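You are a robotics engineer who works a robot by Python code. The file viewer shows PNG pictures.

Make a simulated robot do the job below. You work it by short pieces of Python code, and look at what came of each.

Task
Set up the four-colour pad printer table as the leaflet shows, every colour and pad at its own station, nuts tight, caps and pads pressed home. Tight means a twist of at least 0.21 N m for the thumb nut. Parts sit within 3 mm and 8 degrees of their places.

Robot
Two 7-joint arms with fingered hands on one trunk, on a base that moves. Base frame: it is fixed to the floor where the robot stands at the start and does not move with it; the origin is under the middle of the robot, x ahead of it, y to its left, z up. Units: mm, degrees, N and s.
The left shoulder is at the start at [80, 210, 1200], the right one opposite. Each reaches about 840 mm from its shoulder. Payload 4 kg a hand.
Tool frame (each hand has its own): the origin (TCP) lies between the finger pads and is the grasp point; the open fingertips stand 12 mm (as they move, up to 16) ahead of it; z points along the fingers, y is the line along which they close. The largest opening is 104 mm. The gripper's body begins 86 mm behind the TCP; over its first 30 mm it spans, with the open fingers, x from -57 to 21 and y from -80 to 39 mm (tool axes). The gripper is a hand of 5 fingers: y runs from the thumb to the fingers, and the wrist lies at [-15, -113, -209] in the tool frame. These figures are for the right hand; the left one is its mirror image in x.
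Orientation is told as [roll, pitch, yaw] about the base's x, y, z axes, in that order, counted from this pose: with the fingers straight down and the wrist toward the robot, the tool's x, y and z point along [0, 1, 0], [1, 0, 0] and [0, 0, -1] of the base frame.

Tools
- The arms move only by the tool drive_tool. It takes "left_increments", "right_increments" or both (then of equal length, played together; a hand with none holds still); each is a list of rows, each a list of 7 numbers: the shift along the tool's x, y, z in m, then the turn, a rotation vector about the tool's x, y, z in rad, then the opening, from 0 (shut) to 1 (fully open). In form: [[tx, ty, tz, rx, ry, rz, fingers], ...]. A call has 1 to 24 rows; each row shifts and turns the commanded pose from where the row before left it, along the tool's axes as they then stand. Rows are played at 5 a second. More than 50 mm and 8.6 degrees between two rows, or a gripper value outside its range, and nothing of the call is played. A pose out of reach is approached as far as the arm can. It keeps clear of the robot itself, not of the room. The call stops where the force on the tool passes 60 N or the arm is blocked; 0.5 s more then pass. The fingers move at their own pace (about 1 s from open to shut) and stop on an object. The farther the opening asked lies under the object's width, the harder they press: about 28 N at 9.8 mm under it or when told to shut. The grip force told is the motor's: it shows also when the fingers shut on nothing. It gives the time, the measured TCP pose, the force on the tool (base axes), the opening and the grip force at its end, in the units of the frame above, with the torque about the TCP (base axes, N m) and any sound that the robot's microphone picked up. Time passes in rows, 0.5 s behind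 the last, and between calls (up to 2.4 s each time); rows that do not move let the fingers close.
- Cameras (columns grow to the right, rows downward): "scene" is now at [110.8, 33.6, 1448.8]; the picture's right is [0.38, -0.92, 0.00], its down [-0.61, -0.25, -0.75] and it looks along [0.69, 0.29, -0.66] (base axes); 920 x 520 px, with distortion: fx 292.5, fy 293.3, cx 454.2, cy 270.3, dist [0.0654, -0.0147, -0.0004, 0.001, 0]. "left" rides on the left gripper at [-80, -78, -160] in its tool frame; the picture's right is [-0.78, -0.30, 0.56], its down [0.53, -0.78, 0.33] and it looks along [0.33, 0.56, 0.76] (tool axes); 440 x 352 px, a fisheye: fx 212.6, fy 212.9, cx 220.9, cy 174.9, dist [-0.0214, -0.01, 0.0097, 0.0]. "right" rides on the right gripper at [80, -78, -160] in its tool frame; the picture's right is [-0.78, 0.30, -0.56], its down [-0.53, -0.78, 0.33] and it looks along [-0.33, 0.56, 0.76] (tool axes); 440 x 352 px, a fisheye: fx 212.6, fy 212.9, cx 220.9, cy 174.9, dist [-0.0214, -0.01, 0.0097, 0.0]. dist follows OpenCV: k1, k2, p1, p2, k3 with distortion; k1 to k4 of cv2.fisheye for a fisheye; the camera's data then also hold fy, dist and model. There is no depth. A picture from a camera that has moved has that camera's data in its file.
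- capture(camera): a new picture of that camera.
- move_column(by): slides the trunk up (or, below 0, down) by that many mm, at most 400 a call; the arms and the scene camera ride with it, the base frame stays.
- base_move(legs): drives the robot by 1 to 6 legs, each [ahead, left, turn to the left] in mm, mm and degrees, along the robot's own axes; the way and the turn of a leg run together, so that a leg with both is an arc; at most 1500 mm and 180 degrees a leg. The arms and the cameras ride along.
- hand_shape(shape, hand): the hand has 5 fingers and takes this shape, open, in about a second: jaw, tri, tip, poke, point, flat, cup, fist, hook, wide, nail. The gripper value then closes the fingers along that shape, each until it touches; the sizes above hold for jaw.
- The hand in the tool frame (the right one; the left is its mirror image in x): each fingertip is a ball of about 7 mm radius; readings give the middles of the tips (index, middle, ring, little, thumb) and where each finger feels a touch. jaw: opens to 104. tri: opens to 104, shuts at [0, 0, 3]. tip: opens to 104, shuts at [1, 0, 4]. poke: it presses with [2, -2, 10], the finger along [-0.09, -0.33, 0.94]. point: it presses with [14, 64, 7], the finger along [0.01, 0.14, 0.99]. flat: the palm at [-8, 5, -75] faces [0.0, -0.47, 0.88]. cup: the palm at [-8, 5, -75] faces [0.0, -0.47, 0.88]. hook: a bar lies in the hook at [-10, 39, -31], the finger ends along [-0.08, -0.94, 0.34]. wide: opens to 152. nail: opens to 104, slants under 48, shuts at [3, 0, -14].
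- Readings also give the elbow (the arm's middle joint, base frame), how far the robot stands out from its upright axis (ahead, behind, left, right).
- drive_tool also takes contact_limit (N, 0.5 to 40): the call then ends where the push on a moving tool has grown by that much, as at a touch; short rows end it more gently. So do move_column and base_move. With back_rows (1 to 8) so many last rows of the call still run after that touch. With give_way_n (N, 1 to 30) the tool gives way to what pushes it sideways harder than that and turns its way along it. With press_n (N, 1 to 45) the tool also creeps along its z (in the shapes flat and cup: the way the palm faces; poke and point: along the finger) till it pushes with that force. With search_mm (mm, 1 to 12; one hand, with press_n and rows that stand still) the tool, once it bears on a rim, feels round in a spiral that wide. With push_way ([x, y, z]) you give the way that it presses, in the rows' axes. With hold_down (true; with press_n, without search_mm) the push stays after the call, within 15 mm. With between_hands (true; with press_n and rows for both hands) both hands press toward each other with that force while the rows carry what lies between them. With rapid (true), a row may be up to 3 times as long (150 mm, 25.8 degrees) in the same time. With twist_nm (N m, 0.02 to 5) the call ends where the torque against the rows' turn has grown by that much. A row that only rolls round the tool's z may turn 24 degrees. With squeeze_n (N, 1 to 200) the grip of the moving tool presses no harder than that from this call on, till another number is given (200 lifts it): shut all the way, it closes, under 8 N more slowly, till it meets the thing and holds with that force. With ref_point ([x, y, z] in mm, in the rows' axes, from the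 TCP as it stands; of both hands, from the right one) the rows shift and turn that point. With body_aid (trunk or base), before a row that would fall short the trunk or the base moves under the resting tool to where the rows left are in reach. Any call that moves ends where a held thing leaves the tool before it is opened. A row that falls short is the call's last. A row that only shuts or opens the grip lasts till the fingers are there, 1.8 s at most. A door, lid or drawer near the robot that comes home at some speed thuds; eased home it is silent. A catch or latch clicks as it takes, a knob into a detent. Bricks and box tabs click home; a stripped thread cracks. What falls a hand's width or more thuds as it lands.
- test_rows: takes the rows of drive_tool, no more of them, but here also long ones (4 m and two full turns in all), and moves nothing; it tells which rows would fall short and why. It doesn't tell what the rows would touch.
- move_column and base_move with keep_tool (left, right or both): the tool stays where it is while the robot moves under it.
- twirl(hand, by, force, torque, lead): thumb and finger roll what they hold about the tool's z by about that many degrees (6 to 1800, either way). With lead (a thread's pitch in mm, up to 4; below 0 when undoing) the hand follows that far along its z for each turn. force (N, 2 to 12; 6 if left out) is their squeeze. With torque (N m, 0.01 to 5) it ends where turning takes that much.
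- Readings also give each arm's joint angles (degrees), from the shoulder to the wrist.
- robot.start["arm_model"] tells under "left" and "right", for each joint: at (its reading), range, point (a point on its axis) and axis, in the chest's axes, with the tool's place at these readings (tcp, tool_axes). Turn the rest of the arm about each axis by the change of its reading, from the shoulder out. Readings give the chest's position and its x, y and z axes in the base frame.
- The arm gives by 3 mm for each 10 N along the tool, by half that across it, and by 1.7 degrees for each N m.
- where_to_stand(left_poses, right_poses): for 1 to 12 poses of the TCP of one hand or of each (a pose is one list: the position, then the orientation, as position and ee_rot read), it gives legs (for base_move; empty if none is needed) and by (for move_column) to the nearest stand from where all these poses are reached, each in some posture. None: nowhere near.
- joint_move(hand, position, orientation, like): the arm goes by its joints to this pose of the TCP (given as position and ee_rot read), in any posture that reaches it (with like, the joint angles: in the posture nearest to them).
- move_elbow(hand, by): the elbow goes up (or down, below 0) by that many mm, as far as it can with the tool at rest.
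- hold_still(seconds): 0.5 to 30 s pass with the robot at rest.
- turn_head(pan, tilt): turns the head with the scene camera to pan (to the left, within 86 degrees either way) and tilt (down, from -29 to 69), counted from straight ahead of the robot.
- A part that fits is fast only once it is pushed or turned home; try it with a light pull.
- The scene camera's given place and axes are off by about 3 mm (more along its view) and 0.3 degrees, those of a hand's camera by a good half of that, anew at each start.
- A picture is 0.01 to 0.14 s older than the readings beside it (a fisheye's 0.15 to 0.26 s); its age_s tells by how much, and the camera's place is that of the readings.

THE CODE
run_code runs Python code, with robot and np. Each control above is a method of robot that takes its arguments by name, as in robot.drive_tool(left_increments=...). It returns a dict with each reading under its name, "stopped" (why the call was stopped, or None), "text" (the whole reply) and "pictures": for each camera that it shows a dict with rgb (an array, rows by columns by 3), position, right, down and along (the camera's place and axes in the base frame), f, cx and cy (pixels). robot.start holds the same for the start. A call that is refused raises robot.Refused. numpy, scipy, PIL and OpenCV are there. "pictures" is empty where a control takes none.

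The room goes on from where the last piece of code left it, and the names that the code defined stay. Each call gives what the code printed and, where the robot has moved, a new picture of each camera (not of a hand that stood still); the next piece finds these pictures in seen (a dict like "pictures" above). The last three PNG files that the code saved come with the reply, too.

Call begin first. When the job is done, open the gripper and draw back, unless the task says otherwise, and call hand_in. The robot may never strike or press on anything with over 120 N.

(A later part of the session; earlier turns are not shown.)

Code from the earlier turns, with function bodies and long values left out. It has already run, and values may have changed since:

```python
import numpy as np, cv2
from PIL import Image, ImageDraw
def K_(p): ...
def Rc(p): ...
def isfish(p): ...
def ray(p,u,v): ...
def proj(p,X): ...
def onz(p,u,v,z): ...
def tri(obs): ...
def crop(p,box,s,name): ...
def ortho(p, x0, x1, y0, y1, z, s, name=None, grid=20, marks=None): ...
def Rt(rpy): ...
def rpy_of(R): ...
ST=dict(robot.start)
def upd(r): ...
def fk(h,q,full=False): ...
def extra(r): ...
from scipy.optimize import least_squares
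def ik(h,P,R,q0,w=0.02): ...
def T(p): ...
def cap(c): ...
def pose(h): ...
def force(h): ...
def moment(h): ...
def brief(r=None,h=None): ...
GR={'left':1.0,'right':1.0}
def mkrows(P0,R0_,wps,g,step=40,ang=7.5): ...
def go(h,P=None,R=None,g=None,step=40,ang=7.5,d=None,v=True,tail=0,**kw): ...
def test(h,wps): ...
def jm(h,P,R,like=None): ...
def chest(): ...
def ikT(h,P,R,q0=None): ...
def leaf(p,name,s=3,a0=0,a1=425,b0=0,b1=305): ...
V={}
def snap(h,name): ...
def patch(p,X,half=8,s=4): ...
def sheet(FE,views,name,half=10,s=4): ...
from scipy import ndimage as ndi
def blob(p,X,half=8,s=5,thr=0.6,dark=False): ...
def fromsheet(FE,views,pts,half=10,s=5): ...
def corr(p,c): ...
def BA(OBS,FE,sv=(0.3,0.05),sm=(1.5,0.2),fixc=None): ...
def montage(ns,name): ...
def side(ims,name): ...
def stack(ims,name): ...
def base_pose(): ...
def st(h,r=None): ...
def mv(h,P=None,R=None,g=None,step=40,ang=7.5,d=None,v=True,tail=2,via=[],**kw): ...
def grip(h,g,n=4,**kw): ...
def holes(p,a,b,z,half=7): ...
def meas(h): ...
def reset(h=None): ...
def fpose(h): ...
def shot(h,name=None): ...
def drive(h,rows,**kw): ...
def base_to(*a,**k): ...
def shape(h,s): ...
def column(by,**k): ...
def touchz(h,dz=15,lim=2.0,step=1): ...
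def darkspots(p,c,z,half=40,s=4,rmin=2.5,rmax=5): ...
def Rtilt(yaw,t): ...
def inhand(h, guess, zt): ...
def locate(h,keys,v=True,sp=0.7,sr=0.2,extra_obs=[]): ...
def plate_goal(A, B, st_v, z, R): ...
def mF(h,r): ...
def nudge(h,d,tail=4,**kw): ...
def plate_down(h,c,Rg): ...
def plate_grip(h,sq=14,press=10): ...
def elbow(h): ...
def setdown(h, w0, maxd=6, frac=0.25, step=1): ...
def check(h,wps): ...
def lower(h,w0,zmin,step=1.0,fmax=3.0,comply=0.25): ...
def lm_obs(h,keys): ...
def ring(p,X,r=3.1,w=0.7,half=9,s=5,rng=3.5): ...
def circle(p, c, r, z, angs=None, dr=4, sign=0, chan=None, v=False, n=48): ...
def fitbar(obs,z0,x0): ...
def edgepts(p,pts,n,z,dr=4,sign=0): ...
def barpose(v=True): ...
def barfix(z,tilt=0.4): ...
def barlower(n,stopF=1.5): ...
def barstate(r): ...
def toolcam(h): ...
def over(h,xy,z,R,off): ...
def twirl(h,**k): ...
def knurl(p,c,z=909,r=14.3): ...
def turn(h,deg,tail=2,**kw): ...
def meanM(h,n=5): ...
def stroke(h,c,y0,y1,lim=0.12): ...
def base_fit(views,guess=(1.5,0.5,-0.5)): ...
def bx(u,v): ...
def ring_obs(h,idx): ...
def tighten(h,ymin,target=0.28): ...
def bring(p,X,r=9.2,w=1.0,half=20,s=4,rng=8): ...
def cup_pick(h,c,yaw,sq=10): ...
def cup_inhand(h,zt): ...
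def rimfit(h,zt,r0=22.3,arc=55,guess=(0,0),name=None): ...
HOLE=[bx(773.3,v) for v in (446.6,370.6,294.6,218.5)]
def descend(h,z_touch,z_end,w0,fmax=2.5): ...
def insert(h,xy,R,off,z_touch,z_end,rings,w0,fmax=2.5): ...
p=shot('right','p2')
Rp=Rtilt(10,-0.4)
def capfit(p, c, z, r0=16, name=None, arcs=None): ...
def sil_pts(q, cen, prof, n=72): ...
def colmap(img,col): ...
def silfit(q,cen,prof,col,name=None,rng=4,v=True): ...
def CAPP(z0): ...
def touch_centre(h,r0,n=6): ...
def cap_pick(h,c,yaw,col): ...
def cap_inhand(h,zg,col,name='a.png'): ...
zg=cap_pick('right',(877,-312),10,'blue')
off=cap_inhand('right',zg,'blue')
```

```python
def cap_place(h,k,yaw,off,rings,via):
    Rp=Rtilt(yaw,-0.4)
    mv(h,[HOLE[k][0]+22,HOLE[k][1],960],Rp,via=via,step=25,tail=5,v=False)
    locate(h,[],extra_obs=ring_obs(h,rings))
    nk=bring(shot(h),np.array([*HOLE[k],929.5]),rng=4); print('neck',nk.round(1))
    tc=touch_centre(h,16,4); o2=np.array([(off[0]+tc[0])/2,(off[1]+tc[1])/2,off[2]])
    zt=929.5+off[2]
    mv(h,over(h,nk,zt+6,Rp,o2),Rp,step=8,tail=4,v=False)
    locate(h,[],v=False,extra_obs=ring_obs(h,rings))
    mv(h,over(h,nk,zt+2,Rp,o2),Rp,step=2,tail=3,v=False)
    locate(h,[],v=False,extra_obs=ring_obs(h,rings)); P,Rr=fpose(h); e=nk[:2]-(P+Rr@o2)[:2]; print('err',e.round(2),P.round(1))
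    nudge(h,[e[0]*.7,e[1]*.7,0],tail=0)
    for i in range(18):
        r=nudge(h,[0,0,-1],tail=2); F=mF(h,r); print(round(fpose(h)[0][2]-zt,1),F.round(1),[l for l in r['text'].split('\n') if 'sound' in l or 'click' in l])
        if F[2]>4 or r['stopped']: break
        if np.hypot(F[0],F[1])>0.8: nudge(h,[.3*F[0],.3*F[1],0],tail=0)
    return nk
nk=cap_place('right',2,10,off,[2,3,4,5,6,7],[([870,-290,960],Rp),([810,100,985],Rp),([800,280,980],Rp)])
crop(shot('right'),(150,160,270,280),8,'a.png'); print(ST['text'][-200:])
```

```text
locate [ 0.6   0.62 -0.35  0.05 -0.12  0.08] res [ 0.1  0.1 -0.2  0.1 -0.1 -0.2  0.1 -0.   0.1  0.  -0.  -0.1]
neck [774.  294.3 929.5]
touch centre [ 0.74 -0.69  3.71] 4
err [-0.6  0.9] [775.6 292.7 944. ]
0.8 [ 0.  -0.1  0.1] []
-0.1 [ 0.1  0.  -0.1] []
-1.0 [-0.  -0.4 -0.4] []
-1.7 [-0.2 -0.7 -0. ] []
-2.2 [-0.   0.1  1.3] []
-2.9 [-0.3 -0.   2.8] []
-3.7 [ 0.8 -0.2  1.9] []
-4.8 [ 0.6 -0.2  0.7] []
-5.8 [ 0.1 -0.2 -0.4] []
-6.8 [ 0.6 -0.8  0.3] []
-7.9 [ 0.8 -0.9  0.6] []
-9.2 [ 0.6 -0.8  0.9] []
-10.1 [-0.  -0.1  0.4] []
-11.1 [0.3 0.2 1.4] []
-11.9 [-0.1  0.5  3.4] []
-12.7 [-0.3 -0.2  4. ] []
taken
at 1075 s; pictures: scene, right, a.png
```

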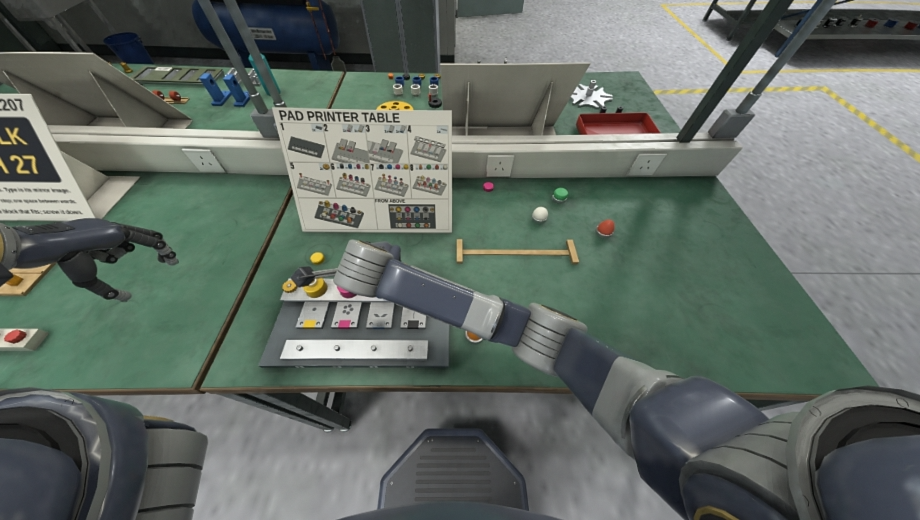

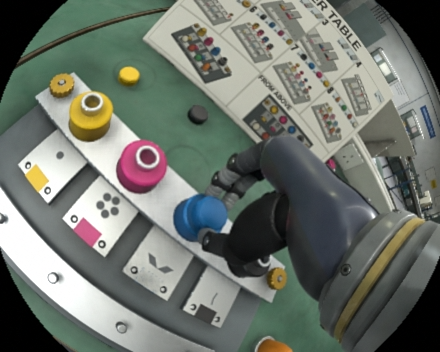

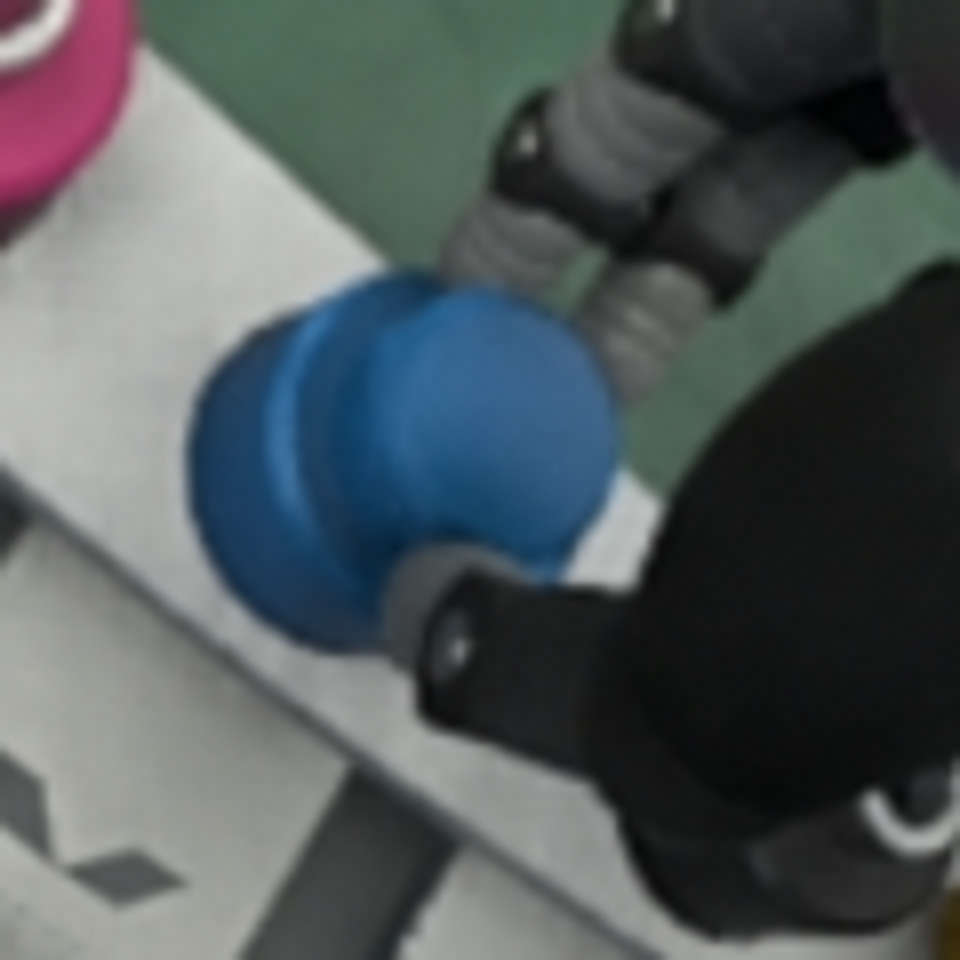

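```python
def sounds(r): 
    return [l for l in r['text'].split('\n') if l.split(':')[0] not in robot.start and 'mean force' not in l and 'joints allow' not in l and l.strip()]
def height(h,z0,zmin,lim=2.0):
    P,R=fpose(h); mv(h,[P[0],P[1],z0],R,v=False,step=4,tail=1)
    r=drive(h,mkrows(*fpose(h),[([P[0],P[1],zmin],R)],GR[h],1.0),contact_limit=lim)
    zs=[fpose(h)[0][2]]; print('touch z %.1f'%zs[0],mF(h,r).round(1),'stopped' if r['stopped'] else 'NO TOUCH'); return zs[0]
def press(h,fs=(8,15,22,30)):
    for f in fs:
        r=drive(h,[[0,0,0,0,0,0,GR[h]]]*8,press_n=f); print(f,fpose(h)[0].round(1),mF(h,r).round(1),r[h+'_width'],sounds(r))
        if r['stopped']: break
grip('right',0.44,n=4)
mv('right',d=[0,0,25],step=8,v=False)
mv('right',[nk[0]+0.5,nk[1],955],Rp,g=0.0,squeeze_n=10,tail=5,v=False)
locate('right',[],v=False,extra_obs=ring_obs('right',[2,3,4,5,6,7]))
mv('right',[nk[0]+0.5,nk[1],953],Rp,tail=1,v=False)
z1=height('right',952,938)
press('right')
mv('right',d=[0,0,16],step=4,v=False); reset('right')
z2=height('right',950,938)
mv('right',d=[0,0,20],step=5,v=False)
```

```text
right P [775.3 292.7 929.7] rot [-0.1 -0.5 10. ] F [0.2 0.1 0.5] M [-0.   -0.01 -0.03] w 45.8 g 0.1 q [-21  46 -52  77   3 -88  60]
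  tips [[8.7, 30.7, 3.8], [-7.3, 30.1, 4.2], [-25.5, -6.4, -55.4], [-36.0, -7.4, -62.2], [0.0, -31.0, 3.9]]
touch z 945.6 [-0.6  0.1  0.1] stopped
8 [774.  294.3 945.6] [ 0.5 -0.6  7.4] 0.1 ['right_touch: [[4.9, 1.9, 8.2], -, -, -, -]']
15 [774.4 294.6 944.7] [-1.2 -2.1 14.3] 0.1 ['right_touch: [[4.9, 1.6, 7.7], -, -, -, [1.8, -4.1, 6.6]]']
22 [774.6 294.6 945.2] [-0.9 -3.5 21.1] 0.1 ['right_touch: [[5.8, 3.0, 8.2], -, -, -, [2.3, -4.9, 7.5]]']
30 [774.7 294.5 944.8] [-2.7 -3.9 28.6] 0.1 ['right_touch: [[4.6, 2.8, 7.9], -, -, -, [1.6, -5.6, 9.2]]']
touch z 946.2 [-1.   0.4  0.1] stopped
at 1097 s; pictures: scene, right
```

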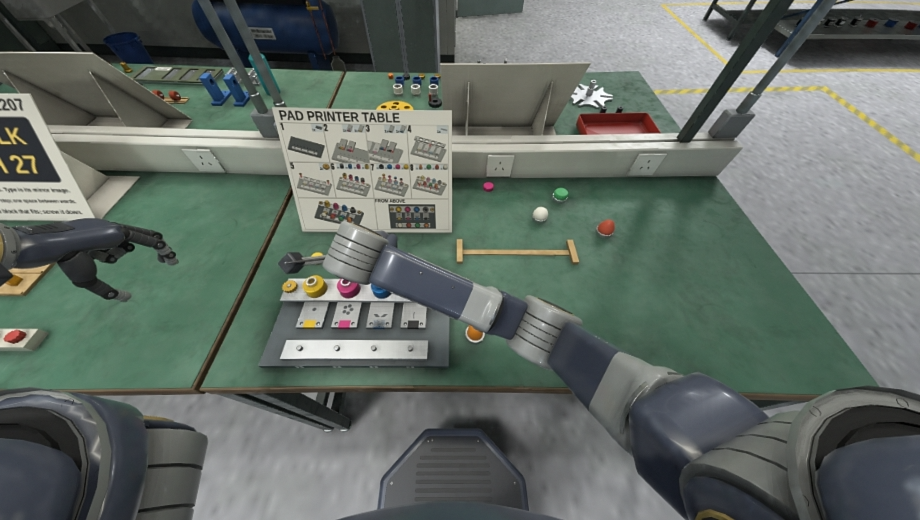

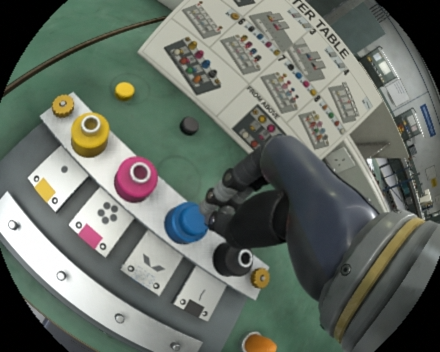

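```python
def pulltest(h,c,zg,yaw,g0=0.46,sq=8,n=4):
    Rp=Rtilt(yaw,-0.4)
    mv(h,[c[0],c[1],zg+22],Rp,g=g0,tail=4,v=False)
    mv(h,[c[0],c[1],zg],Rp,step=4,contact_limit=3,tail=2)
    grip(h,0.1,n=4,squeeze_n=sq)
    for i in range(n):
        r=nudge(h,[0,0,1],tail=4); print(fpose(h)[0].round(1),mF(h,r).round(2),sounds(r)[1:])
        if mF(h,r)[2]<-3: break
    r=upd(robot.hold_still(seconds=2)); print('hold',mF(h,r).round(2))
V['before']=shot('left')
pulltest('right',(775,293.6),932.5,10)
V['after']=shot('left')
crop(shot('right'),(150,160,270,280),8,'a.png')
```

```text
right P [774.7 293.6 932.3] rot [ 0.  -0.3 10. ] F [ 0.3 -0.3  0.1] M [-0.04 -0.01  0.  ] w 47.0 g 0.0 q [-22  45 -50  77   2 -88  59]
right P [774.6 293.4 932.1] rot [ 0.  -0.2 10.1] F [0.2 0.  0.2] M [0.01 0.03 0.01] w 24.6 g 7.7 q [-22  45 -50  78   2 -88  59]
  | right_touch: [[8.5, 15.1, 4.5], [-6.1, 12.8, 4.6], -, -, [-0.8, -16.2, 3.3]]
  tips [[8.6, 18.5, 3.2], [-9.0, 18.3, 4.1], [-24.9, -4.9, -65.8], [-37.2, -5.6, -69.7], [-0.6, -21.3, 2.5]]
[774.5 293.3 932.8] [ 0.09  0.01 -0.05] []
[774.4 293.3 933.8] [-0.16  0.19 -0.68] []
[774.4 293.1 934.8] [ 0.34  0.   -1.75] []
[774.4 293.2 935.8] [-0.13 -0.27 -1.11] []
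hold [-0.07 -0.1  -1.43]
at 1109 s; pictures: scene, right, a.png
```

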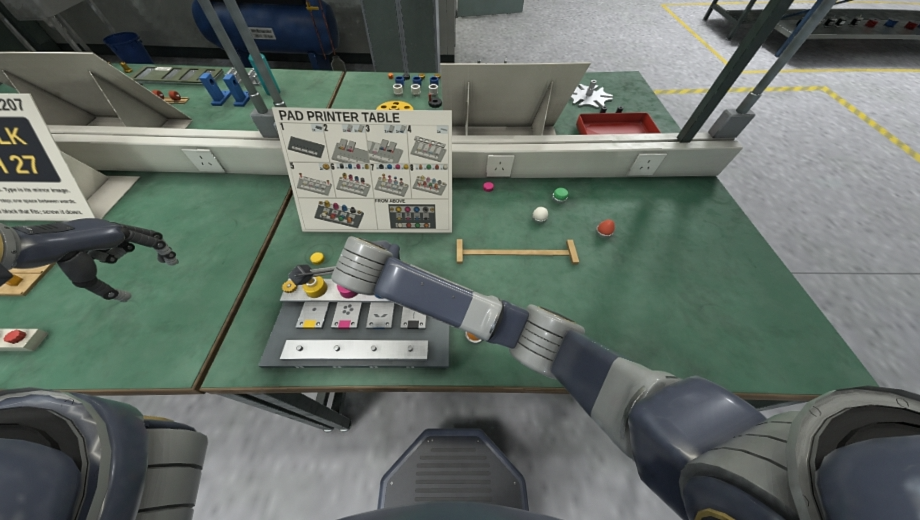

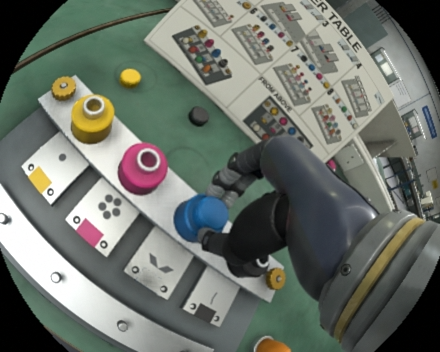

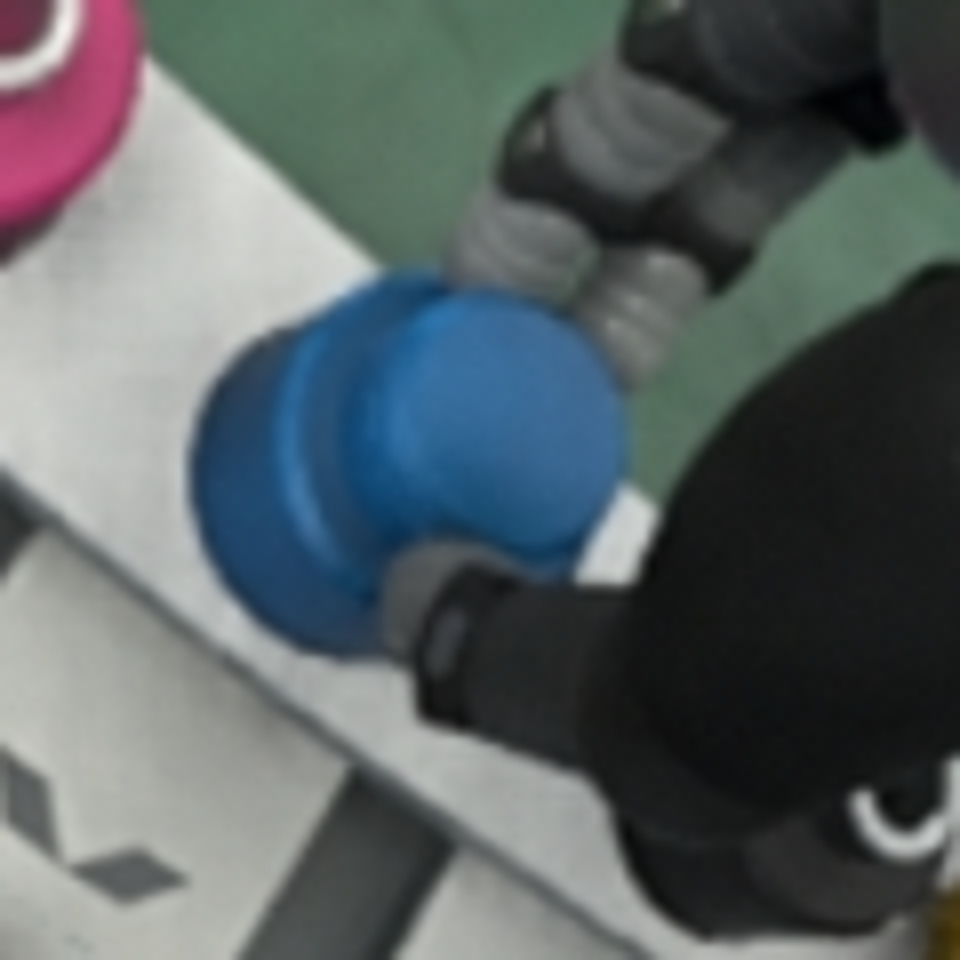

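```python
for i in range(7):
    r=nudge('right',[0,0,-1],tail=2); F=mF('right',r)
    if F[2]>1.5: break
print(fpose('right')[0],F)
grip('right',0.44,n=4)
mv('right',d=[0,0,25],step=8,v=False)
mv('right',[nk[0]+0.5,nk[1],955],Rp,g=0.0,squeeze_n=10,tail=5,v=False)
def hgt(h,rings,xy,z0,zmin):
    P,R=fpose(h); mv(h,[xy[0],xy[1],z0],R,v=False,step=4,tail=2)
    r=drive(h,mkrows(*fpose(h),[([xy[0],xy[1],zmin],R)],GR[h],1.0),contact_limit=2.0)
    r=drive(h,[[0,0,0,0,0,0,GR[h]]]*8,press_n=3); z=fpose(h)[0][2]
    locate(h,[],v=False,extra_obs=ring_obs(h,rings),sp=2.0); print('height at 3 N: reading %.1f located %.1f'%(z,fpose(h)[0][2]),mF(h,r).round(1))
RG=[2,3,4,5,6,7]
hgt('right',RG,nk+[.5,0,0],951,938)
press('right',(20,32,42))
press('right',(20,3,3)); locate('right',[],v=False,extra_obs=ring_obs('right',RG),sp=2.0); print(fpose('right')[0])
mv('right',d=[0,0,20],step=5,v=False)
mv('right',[775.4,370.6,960],Rp,v=False)
hgt('right',[0,1,2,3,4,5],(775.4,370.6),948,932)
mv('right',d=[0,0,25],step=5,v=False)
```

```text
[774.61 292.76 929.53] [-0.25 -0.53  3.37]
right P [774.5 292.6 929.4] rot [ 0.1 -0.1 10.1] F [-0.1 -0.3  1.3] M [ 0.01 -0.03 -0.02] w 45.8 g 0.0 q [-22  45 -50  77   2 -88  59]
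  tips [[7.4, 29.6, 5.3], [-8.6, 31.2, 3.3], [-25.3, -7.1, -56.1], [-36.0, -8.7, -62.0], [-0.1, -31.0, 3.1]]
height at 3 N: reading 945.3 located 944.6 [-0.3 -0.2  2.9]
20 [775.3 296.2 944.6] [-2.1 -3.2 17.4] 0.0 ['right_touch: [-, -, -, -, [1.0, -4.8, 8.4]]']
32 [775.5 296.  944.4] [-3.3 -4.3 30.3] 0.0 ['right_touch: [-, -, -, -, [1.9, -6.1, 8.3]]']
42 [774.8 296.6 944.5] [-3.7 -4.9 40.4] 0.0 ['right_touch: [[5.0, 2.8, 7.3], -, -, -, [2.3, -6.1, 8.7]]']
20 [775.2 296.  944.1] [-2.4 -2.2 23.1] 0.0 ['right_touch: [-, -, -, -, [0.9, -4.6, 7.9]]']
3 [775.2 296.4 944.7] [-0.1 -0.1  5.5] 0.0 []
3 [775.2 296.3 944.7] [-0.1 -0.1  3.3] 0.0 []
[774.97 296.54 944.38]
height at 3 N: reading 939.9 located 939.7 [-0.3  0.7  2.5]
at 1144 s; pictures: scene, right
```

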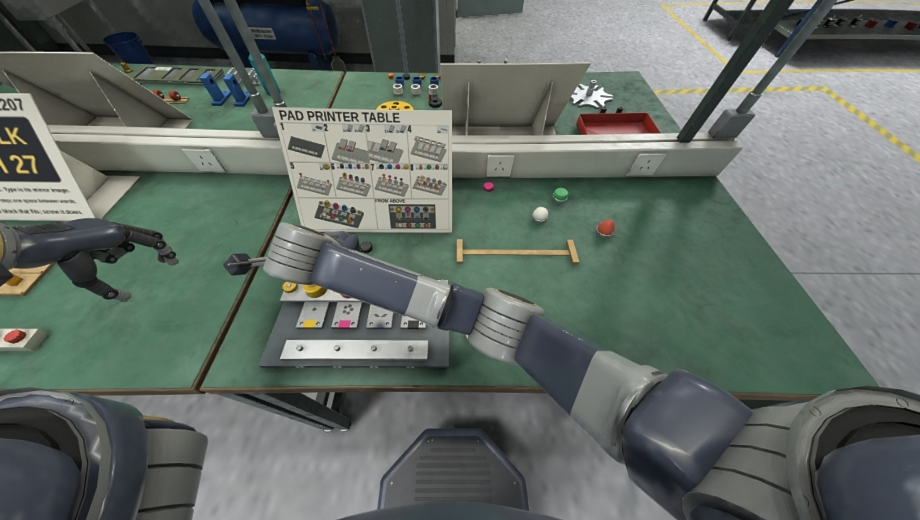

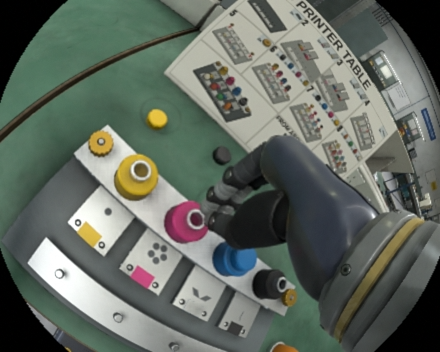

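```python
mv('right',[720,-250,1060],[0,0,20],via=[([780,300,1010],[0,0,12]),([780,0,1030],[0,0,15])],g=0.46,v=False); print(elbow('right'))
mv('left',[925,365,950],Rtilt(-20,-0.4),g=0.46,via=[([850,450,1020],[0,0,-20])],tail=5)
p=shot('left'); ortho(p,860,980,320,530,865,5,'b.png',grid=10)
```

```text
[ 453. -251. 1019.]
left P [925.9 364.7 948.3] rot [  0.2  -0.4 -20. ] F [ 0.4  0.2 -0.1] M [-0.01  0.    0.02] w 47.6 g 0.1 q [  48   89 -109   78   82  -34   16]
at 1152 s; pictures: scene, right, left, b.png
```

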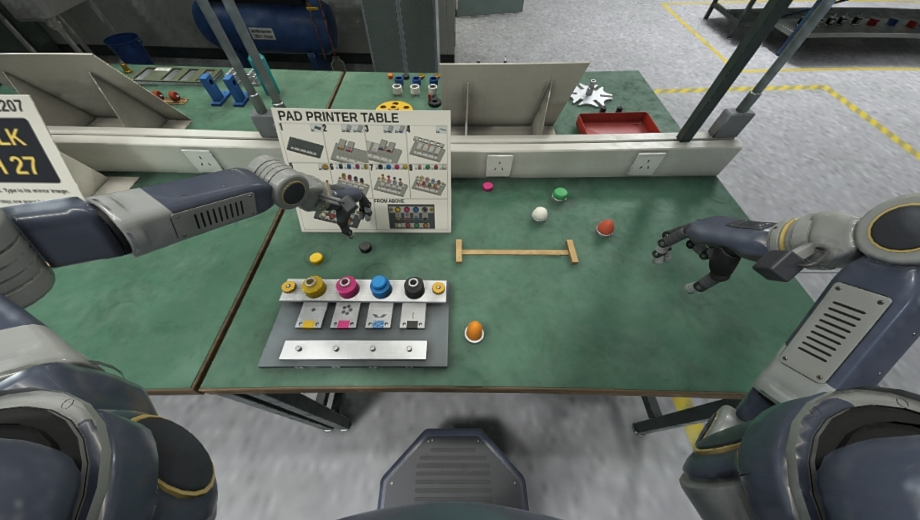

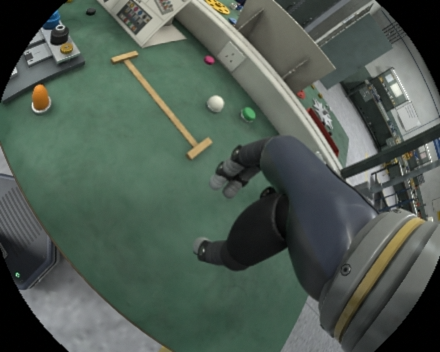

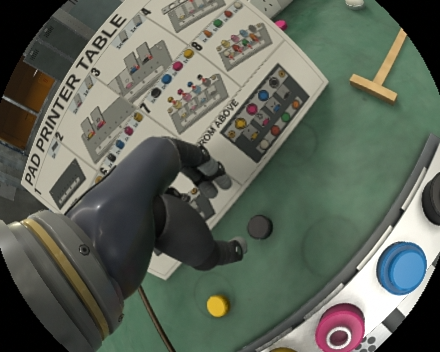

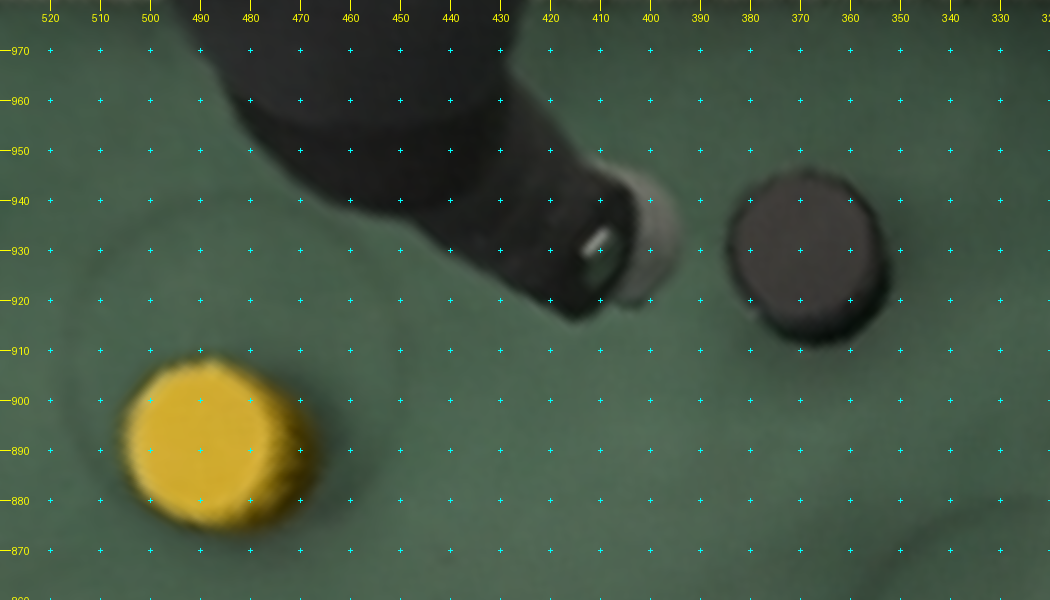

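```python
def colmap2(img,col,_o=colmap):
    if col=='black':
        a=img.astype(float); return -(a[...,1]-a[...,0])/(a.sum(2)+30)*1.5-np.log(a.sum(2)+30)*0.15
    return _o(img,col)
colmap=colmap2
zg=cap_pick('left',(930.5,369),-35,'black')
off=cap_inhand('left',zg,'black'); print(off); tc=touch_centre('left',16)
```

```text
sil [932.25 369.  ] score 0.071
left P [931.7 369.  864.2] rot [ -0.   -0.4 -34.9] F [-0.4 -0.3 -0.3] M [ 0.01  0.01 -0.01] w 47.6 g 0.1 q [  46   73 -104   62   97  -35  -26]
left P [931.4 369.  864.7] rot [ -0.1  -0.4 -34.9] F [0.1 0.1 0.3] M [-0.02  0.01 -0.04] w 25.9 g 8.2 q [  46   73 -104   62   97  -35  -26]
  | left_touch: [[-7.2, 13.9, 4.4], [6.4, 13.9, 4.1], -, -, [-0.1, -15.9, 2.3]]
  tips [[-8.8, 18.8, 4.0], [8.2, 19.5, 4.4], [23.7, -6.5, -63.4], [36.2, -6.9, -68.1], [0.3, -20.4, 3.2]]
sil [ 1.  -1.5] score 0.050
[ 1.    1.5  14.23]
touch centre [ 0.6  -0.08  3.53] 6
at 1162 s; pictures: scene, left, a.png
```

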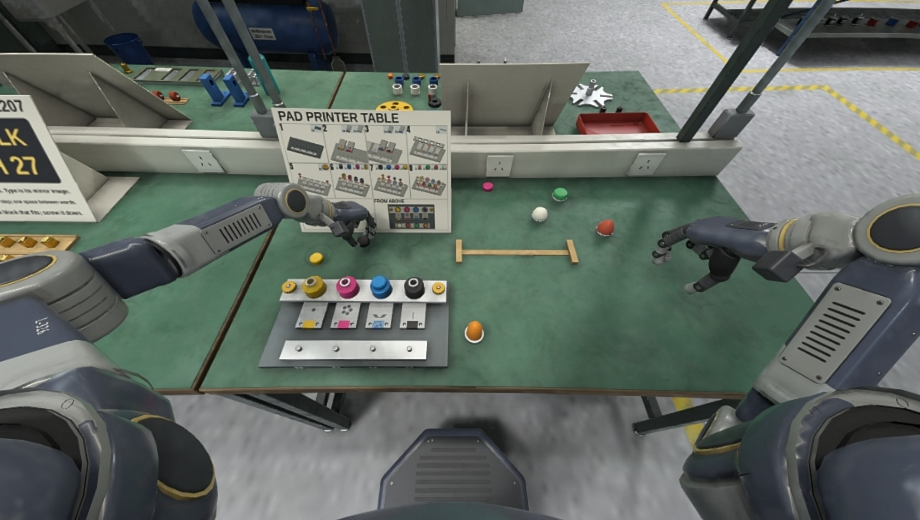

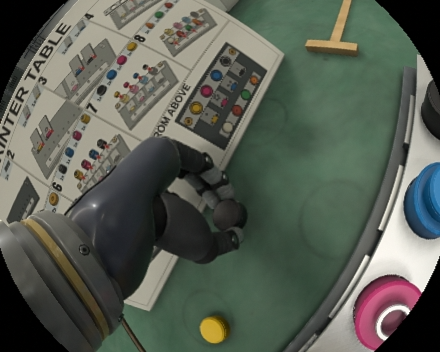

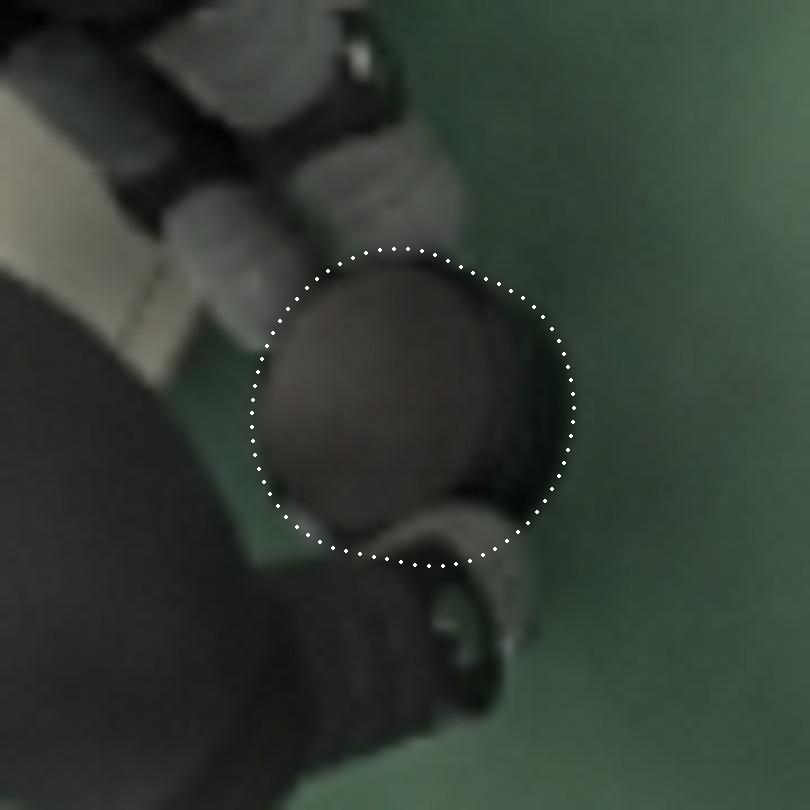

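```python
import inspect
print(zg, off)
st('left')
```

```text
864.2280255727098 [ 1.    1.5  14.23]
left P [931.4 368.9 889.7] rot [ -0.1  -0.4 -34.9] F [ 0.   0.6 -0.3] M [-0.03  0.    0.01] w 24.2 g 8.3 q [  47   75 -103   65   97  -37  -24]
at 1162 s; pictures: none, as the robot has not moved
```

```python
nk=cap_place('left',3,-15,off,[4,5,6,7],via=[([925,365,965],Rtilt(-35,-.4)),([880,320,975],Rtilt(-28,-.4)),([810,230,975],Rtilt(-15,-.4))])
```

```text
locate [-1.15 -1.73 -0.23 -0.13  0.04  0.04] res [ 0.1 -0.2 -0.1  0.1  0.1  0.   0.1  0. ]
neck [773.6 217.3 929.5]
touch centre [0.43 0.63 3.53] 4
err [-0.15 -0.3 ] [772.4 217.2 945.5]
0.7 [-0.2  0.1 -0.2] []
-0.2 [-0.1  0.2 -0. ] []
-1.0 [ 0.3  0.  -0.2] []
-2.2 [ 0.2 -0.3 -0.1] []
-3.3 [-0.3  0.4 -0. ] []
-4.1 [ 0.   0.2 -0.1] []
-4.9 [-0.1 -0.1 -0.3] []
-5.9 [-0.3  0.3 -0.1] []
-7.1 [-0.   0.1 -0. ] []
-8.0 [ 0.2 -0.1 -0. ] []
-9.1 [-0.  -0.2 -0.2] []
-9.8 [ 0.3  0.4 -0.2] []
-10.5 [ 0.2 -0.3  0.2] []
-11.1 [-0.6  0.3  3.1] []
-11.7 [-0.7  0.8  5.3] []
at 1182 s; pictures: scene, left
```

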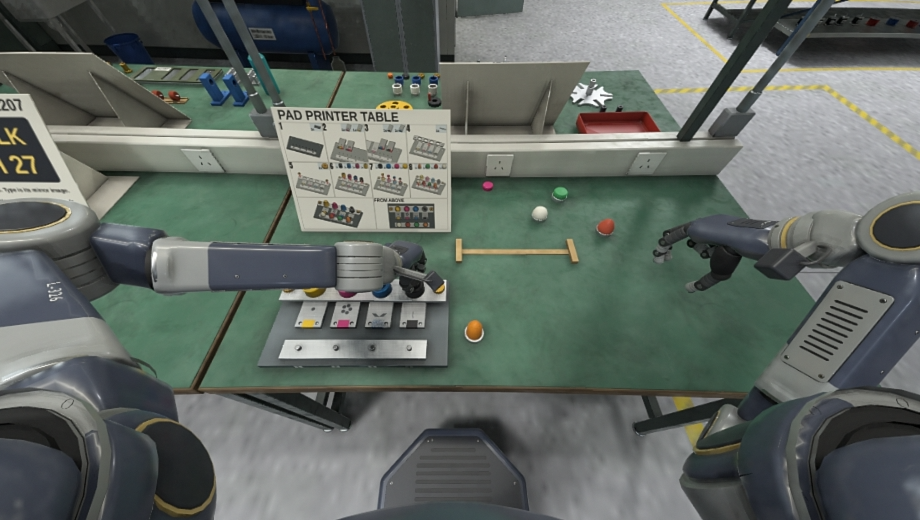

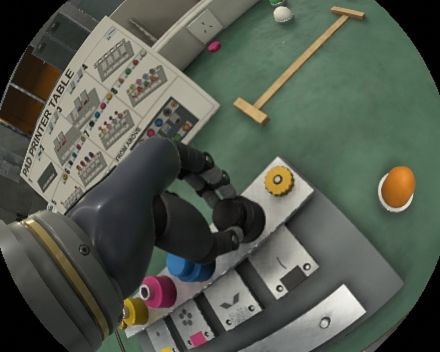

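```python
h='left'
P0=fpose(h)[0]
grip(h,0.44,n=4)
mv(h,d=[0,0,25],step=6,tail=2,v=False)
r=grip(h,0,n=5,squeeze_n=10)
hgt(h,[4,5,6,7],[nk[0],nk[1]],952,936)
press(h)
r=drive(h,[[0,0,0,0,0,0,0]]*8,press_n=3); locate(h,[],v=False,extra_obs=ring_obs(h,[4,5,6,7]),sp=2.0); print(fpose(h)[0].round(1),mF(h,r))
```

```text
left P [773.6 217.3 932.4] rot [  0.3  -0.7 -15.3] F [0.  0.2 0.4] M [ 0.01 -0.01 -0.01] w 45.6 g 0.0 q [  40   83 -113  113   35  -58   78]
  tips [[-8.1, 30.2, 3.7], [7.5, 30.7, 4.0], [24.6, -7.1, -55.9], [35.7, -7.9, -62.0], [0.3, -30.3, 2.5]]
left P [773.6 217.7 957.3] rot [  0.3  -0.7 -15.3] F [-0.2  0.1 -0. ] M [ 0.03 -0.   -0.02] w 0.0 g 10.3 q [  40   86 -109  115   40  -60   76]
  tips [[-8.0, 3.3, 3.0], [9.3, 2.3, 3.6], [25.5, -7.0, -64.0], [35.8, -6.9, -69.3], [0.1, -4.2, 1.2]]
height at 3 N: reading 945.3 located 944.4 [0.3 0.4 2.7]
8 [773.7 217.1 944.6] [-0.4  0.1  7.3] 0.0 ['left_touch: [-, -, -, -, [-1.5, -3.4, 5.6]]']
15 [773.6 217.  944.5] [-0.9  1.2 14.8] 0.0 ['left_touch: [-, -, -, -, [-0.7, -4.7, 7.0]]']
22 [773.3 216.3 944.7] [-2.3  2.6 21.2] 0.0 ['left_touch: [-, -, -, -, [-1.4, -4.4, 8.3]]']
30 [773.3 216.1 944.2] [-3.4  4.2 28.9] 0.0 ['left_touch: [-, -, -, -, [-2.0, -5.2, 8.4]]']
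[772.5 215.8 943.7] [-0.25  0.71  6.12]
at 1203 s; pictures: scene, left
```

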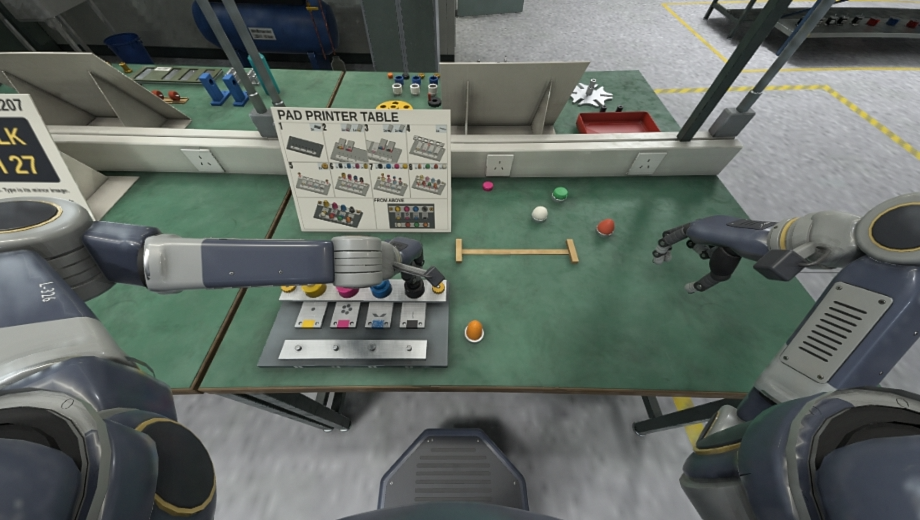

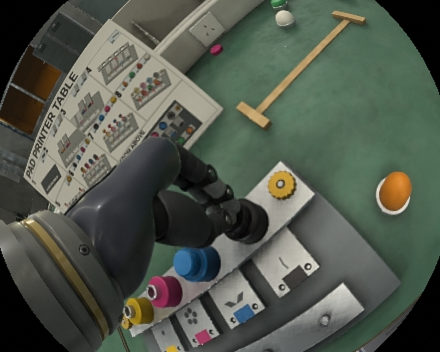

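```python
mv(h,d=[0,0,15],step=4,tail=2,v=False)
grip(h,0.46,n=4)
pulltest(h,nk,932.5,-15)
for i in range(8):
    r=nudge(h,[0,0,-1],tail=3); F=mF(h,r); print(fpose(h)[0].round(1),F.round(2))
    if F[2]>1.5: break
grip(h,0.46,n=4)
mv(h,d=[0,0,35],step=7,tail=3)
```

```text
left P [772.9 215.9 958.5] rot [  0.3  -0.7 -15.2] F [-0.1 -0.1 -0.2] M [-0.04 -0.02  0.03] w 44.8 g 0.1 q [  40   85 -109  115   40  -61   76]
  tips [[-9.8, 29.5, 4.4], [9.7, 31.6, 3.9], [24.6, -7.5, -54.9], [36.1, -7.8, -61.7], [0.1, -32.6, 3.2]]
left P [773.7 217.3 932.7] rot [ -0.   -0.3 -15. ] F [-0.  -0.2  0.5] M [0.   0.03 0.  ] w 44.8 g 0.0 q [  40   83 -112  112   36  -59   77]
left P [773.9 217.3 932.7] rot [ -0.1  -0.2 -15. ] F [-0.3  0.1  0.1] M [-0.01 -0.02 -0.01] w 24.1 g 8.2 q [  40   82 -112  112   36  -59   77]
  | left_touch: [[-7.2, 13.4, 3.7], [6.8, 15.1, 2.5], -, -, [-0.7, -14.8, 3.0]]
  tips [[-8.9, 19.4, 3.8], [9.5, 19.9, 2.9], [24.8, -7.6, -63.8], [36.1, -6.6, -69.0], [0.7, -21.5, 2.4]]
[773.9 217.4 933.5] [-0.07 -0.39  0.06] []
[774.  217.7 934.5] [-0.33 -0.15 -0.49] []
[774.1 217.6 935.6] [ 0.11  0.09 -0.57] []
[773.8 217.7 936.5] [-0.09 -0.19 -1.28] []
hold [-0.08 -0.09 -1.56]
[773.9 217.7 935.6] [-0.22 -0.21 -1.31]
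[773.8 217.8 934.5] [-0.12 -0.21 -1.22]
[774.1 217.7 933.4] [-0.21  0.06 -0.98]
[773.8 217.7 932.6] [ 0.76 -0.19  0.04]
[773.6 217.6 932. ] [ 0.26 -0.7   3.  ]
left P [773.5 217.8 931.9] rot [ -0.2  -0.2 -14.9] F [ 0.2 -0.1  0.8] M [ 0.    0.01 -0.02] w 46.9 g 0.0 q [  41   82 -112  112   36  -59   77]
  tips [[-8.1, 31.5, 4.5], [8.4, 31.5, 4.0], [24.7, -6.9, -56.9], [36.2, -8.0, -61.7], [0.0, -32.1, 3.8]]
left P [773.6 218.  966.8] rot [ -0.1  -0.2 -14.9] F [0.1 0.  0.3] M [ 0.01 -0.01  0.03] w 46.9 g 0.0 q [  41   87 -107  115   43  -61   75]
at 1226 s; pictures: scene, left
```

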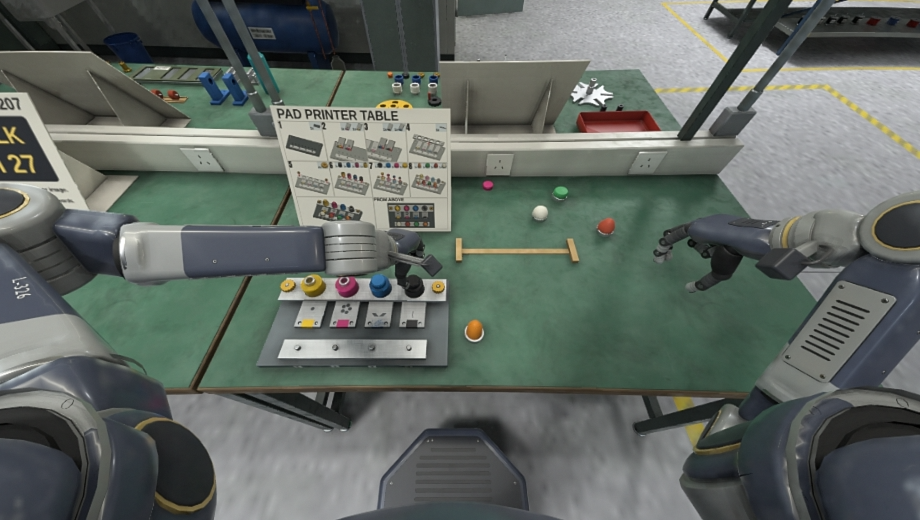

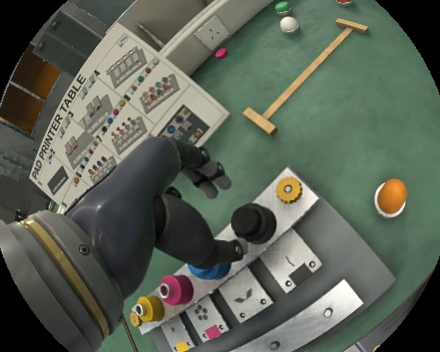

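```python
for yaw in (-35,-20,0):
    print(yaw); check(h,[([830,330,985],Rtilt(-20,-.4)),([891.5,490,975],Rtilt(yaw,-.4)),([891.5,490,863],Rtilt(yaw,-.4))])
```

```text
-35
-20
0
at 1226 s; pictures: scene
```

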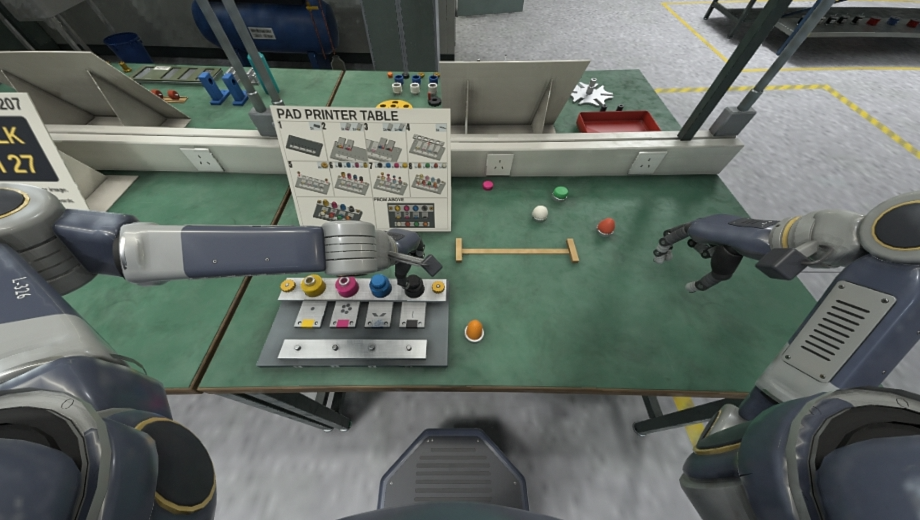

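```python
mv(h,[891.5,490,930],Rtilt(-35,-.4),g=0.46,via=[([790,240,985],Rtilt(-16,-.4)),([860,400,985],Rtilt(-28,-.4)),([891.5,490,975],Rtilt(-35,-.4))],step=25,tail=4)
c=silfit(shot(h),(891.5,490),CAPP(850),'yellow',name='a.png',rng=8); print(c)
```

```text
left P [892.  489.5 930.7] rot [ -0.   -0.5 -34.9] F [0.2 0.3 0. ] M [-0.04 -0.01  0.  ] w 46.9 g 0.0 q [ 63  79 -99  66 108 -46 -43]
sil [893. 489.] score 0.191
[893. 489.]
at 1230 s; pictures: scene, left, a.png
```

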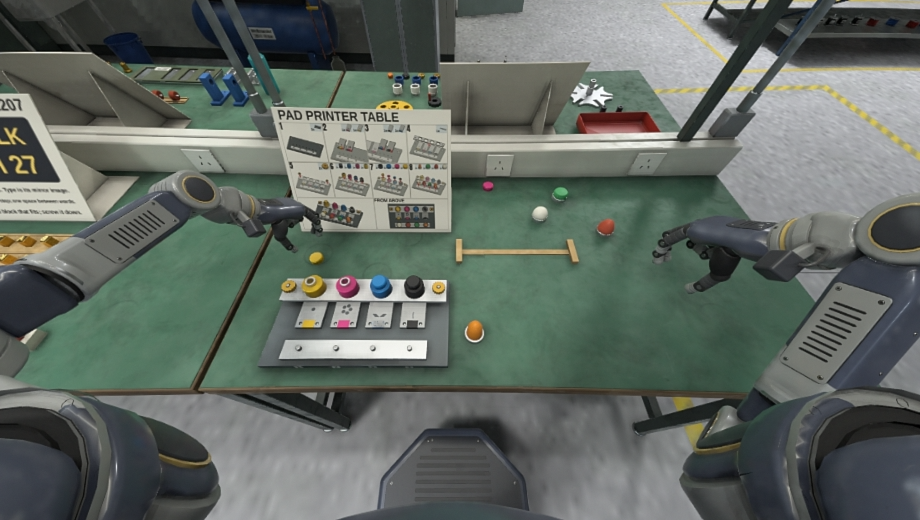

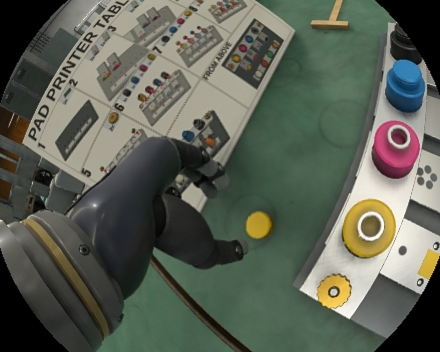

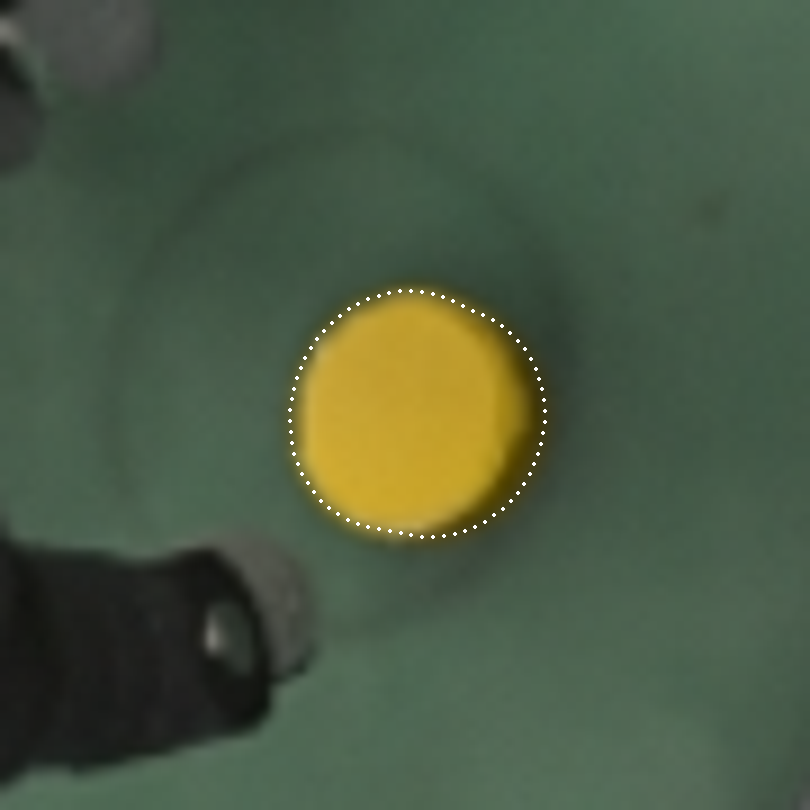

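```python
zg=cap_pick(h,c,-35,'yellow'); print(zg)
off=cap_inhand(h,zg,'yellow'); print(off); touch_centre(h,16,4)
```

```text
sil [893.75 489.5 ] score 0.181
left P [893.7 489.5 864. ] rot [  0.   -0.4 -34.9] F [-0.1  0.1  0.2] M [-0.02  0.02  0.03] w 46.9 g 0.0 q [  60   71 -100   59  107  -43  -50]
left P [893.7 489.4 864.3] rot [  0.   -0.5 -34.9] F [ 0.  -0.1  0. ] M [ 0.01  0.01 -0.01] w 26.5 g 5.6 q [  60   71 -100   59  107  -43  -50]
  | left_touch: [[-8.4, 15.4, 3.8], [5.7, 13.8, 3.0], -, -, [-0.5, -15.2, 3.2]]
  tips [[-8.1, 20.5, 4.3], [9.5, 19.0, 3.7], [25.1, -4.9, -64.4], [36.1, -5.4, -69.4], [0.6, -20.1, 3.3]]
863.9887170637487
sil [-1.25 -2.5 ] score 0.149
[-1.25  2.5  13.99]
touch centre [-0.93  0.57  3.7 ] 4
at 1239 s; pictures: scene, left, a.png
```

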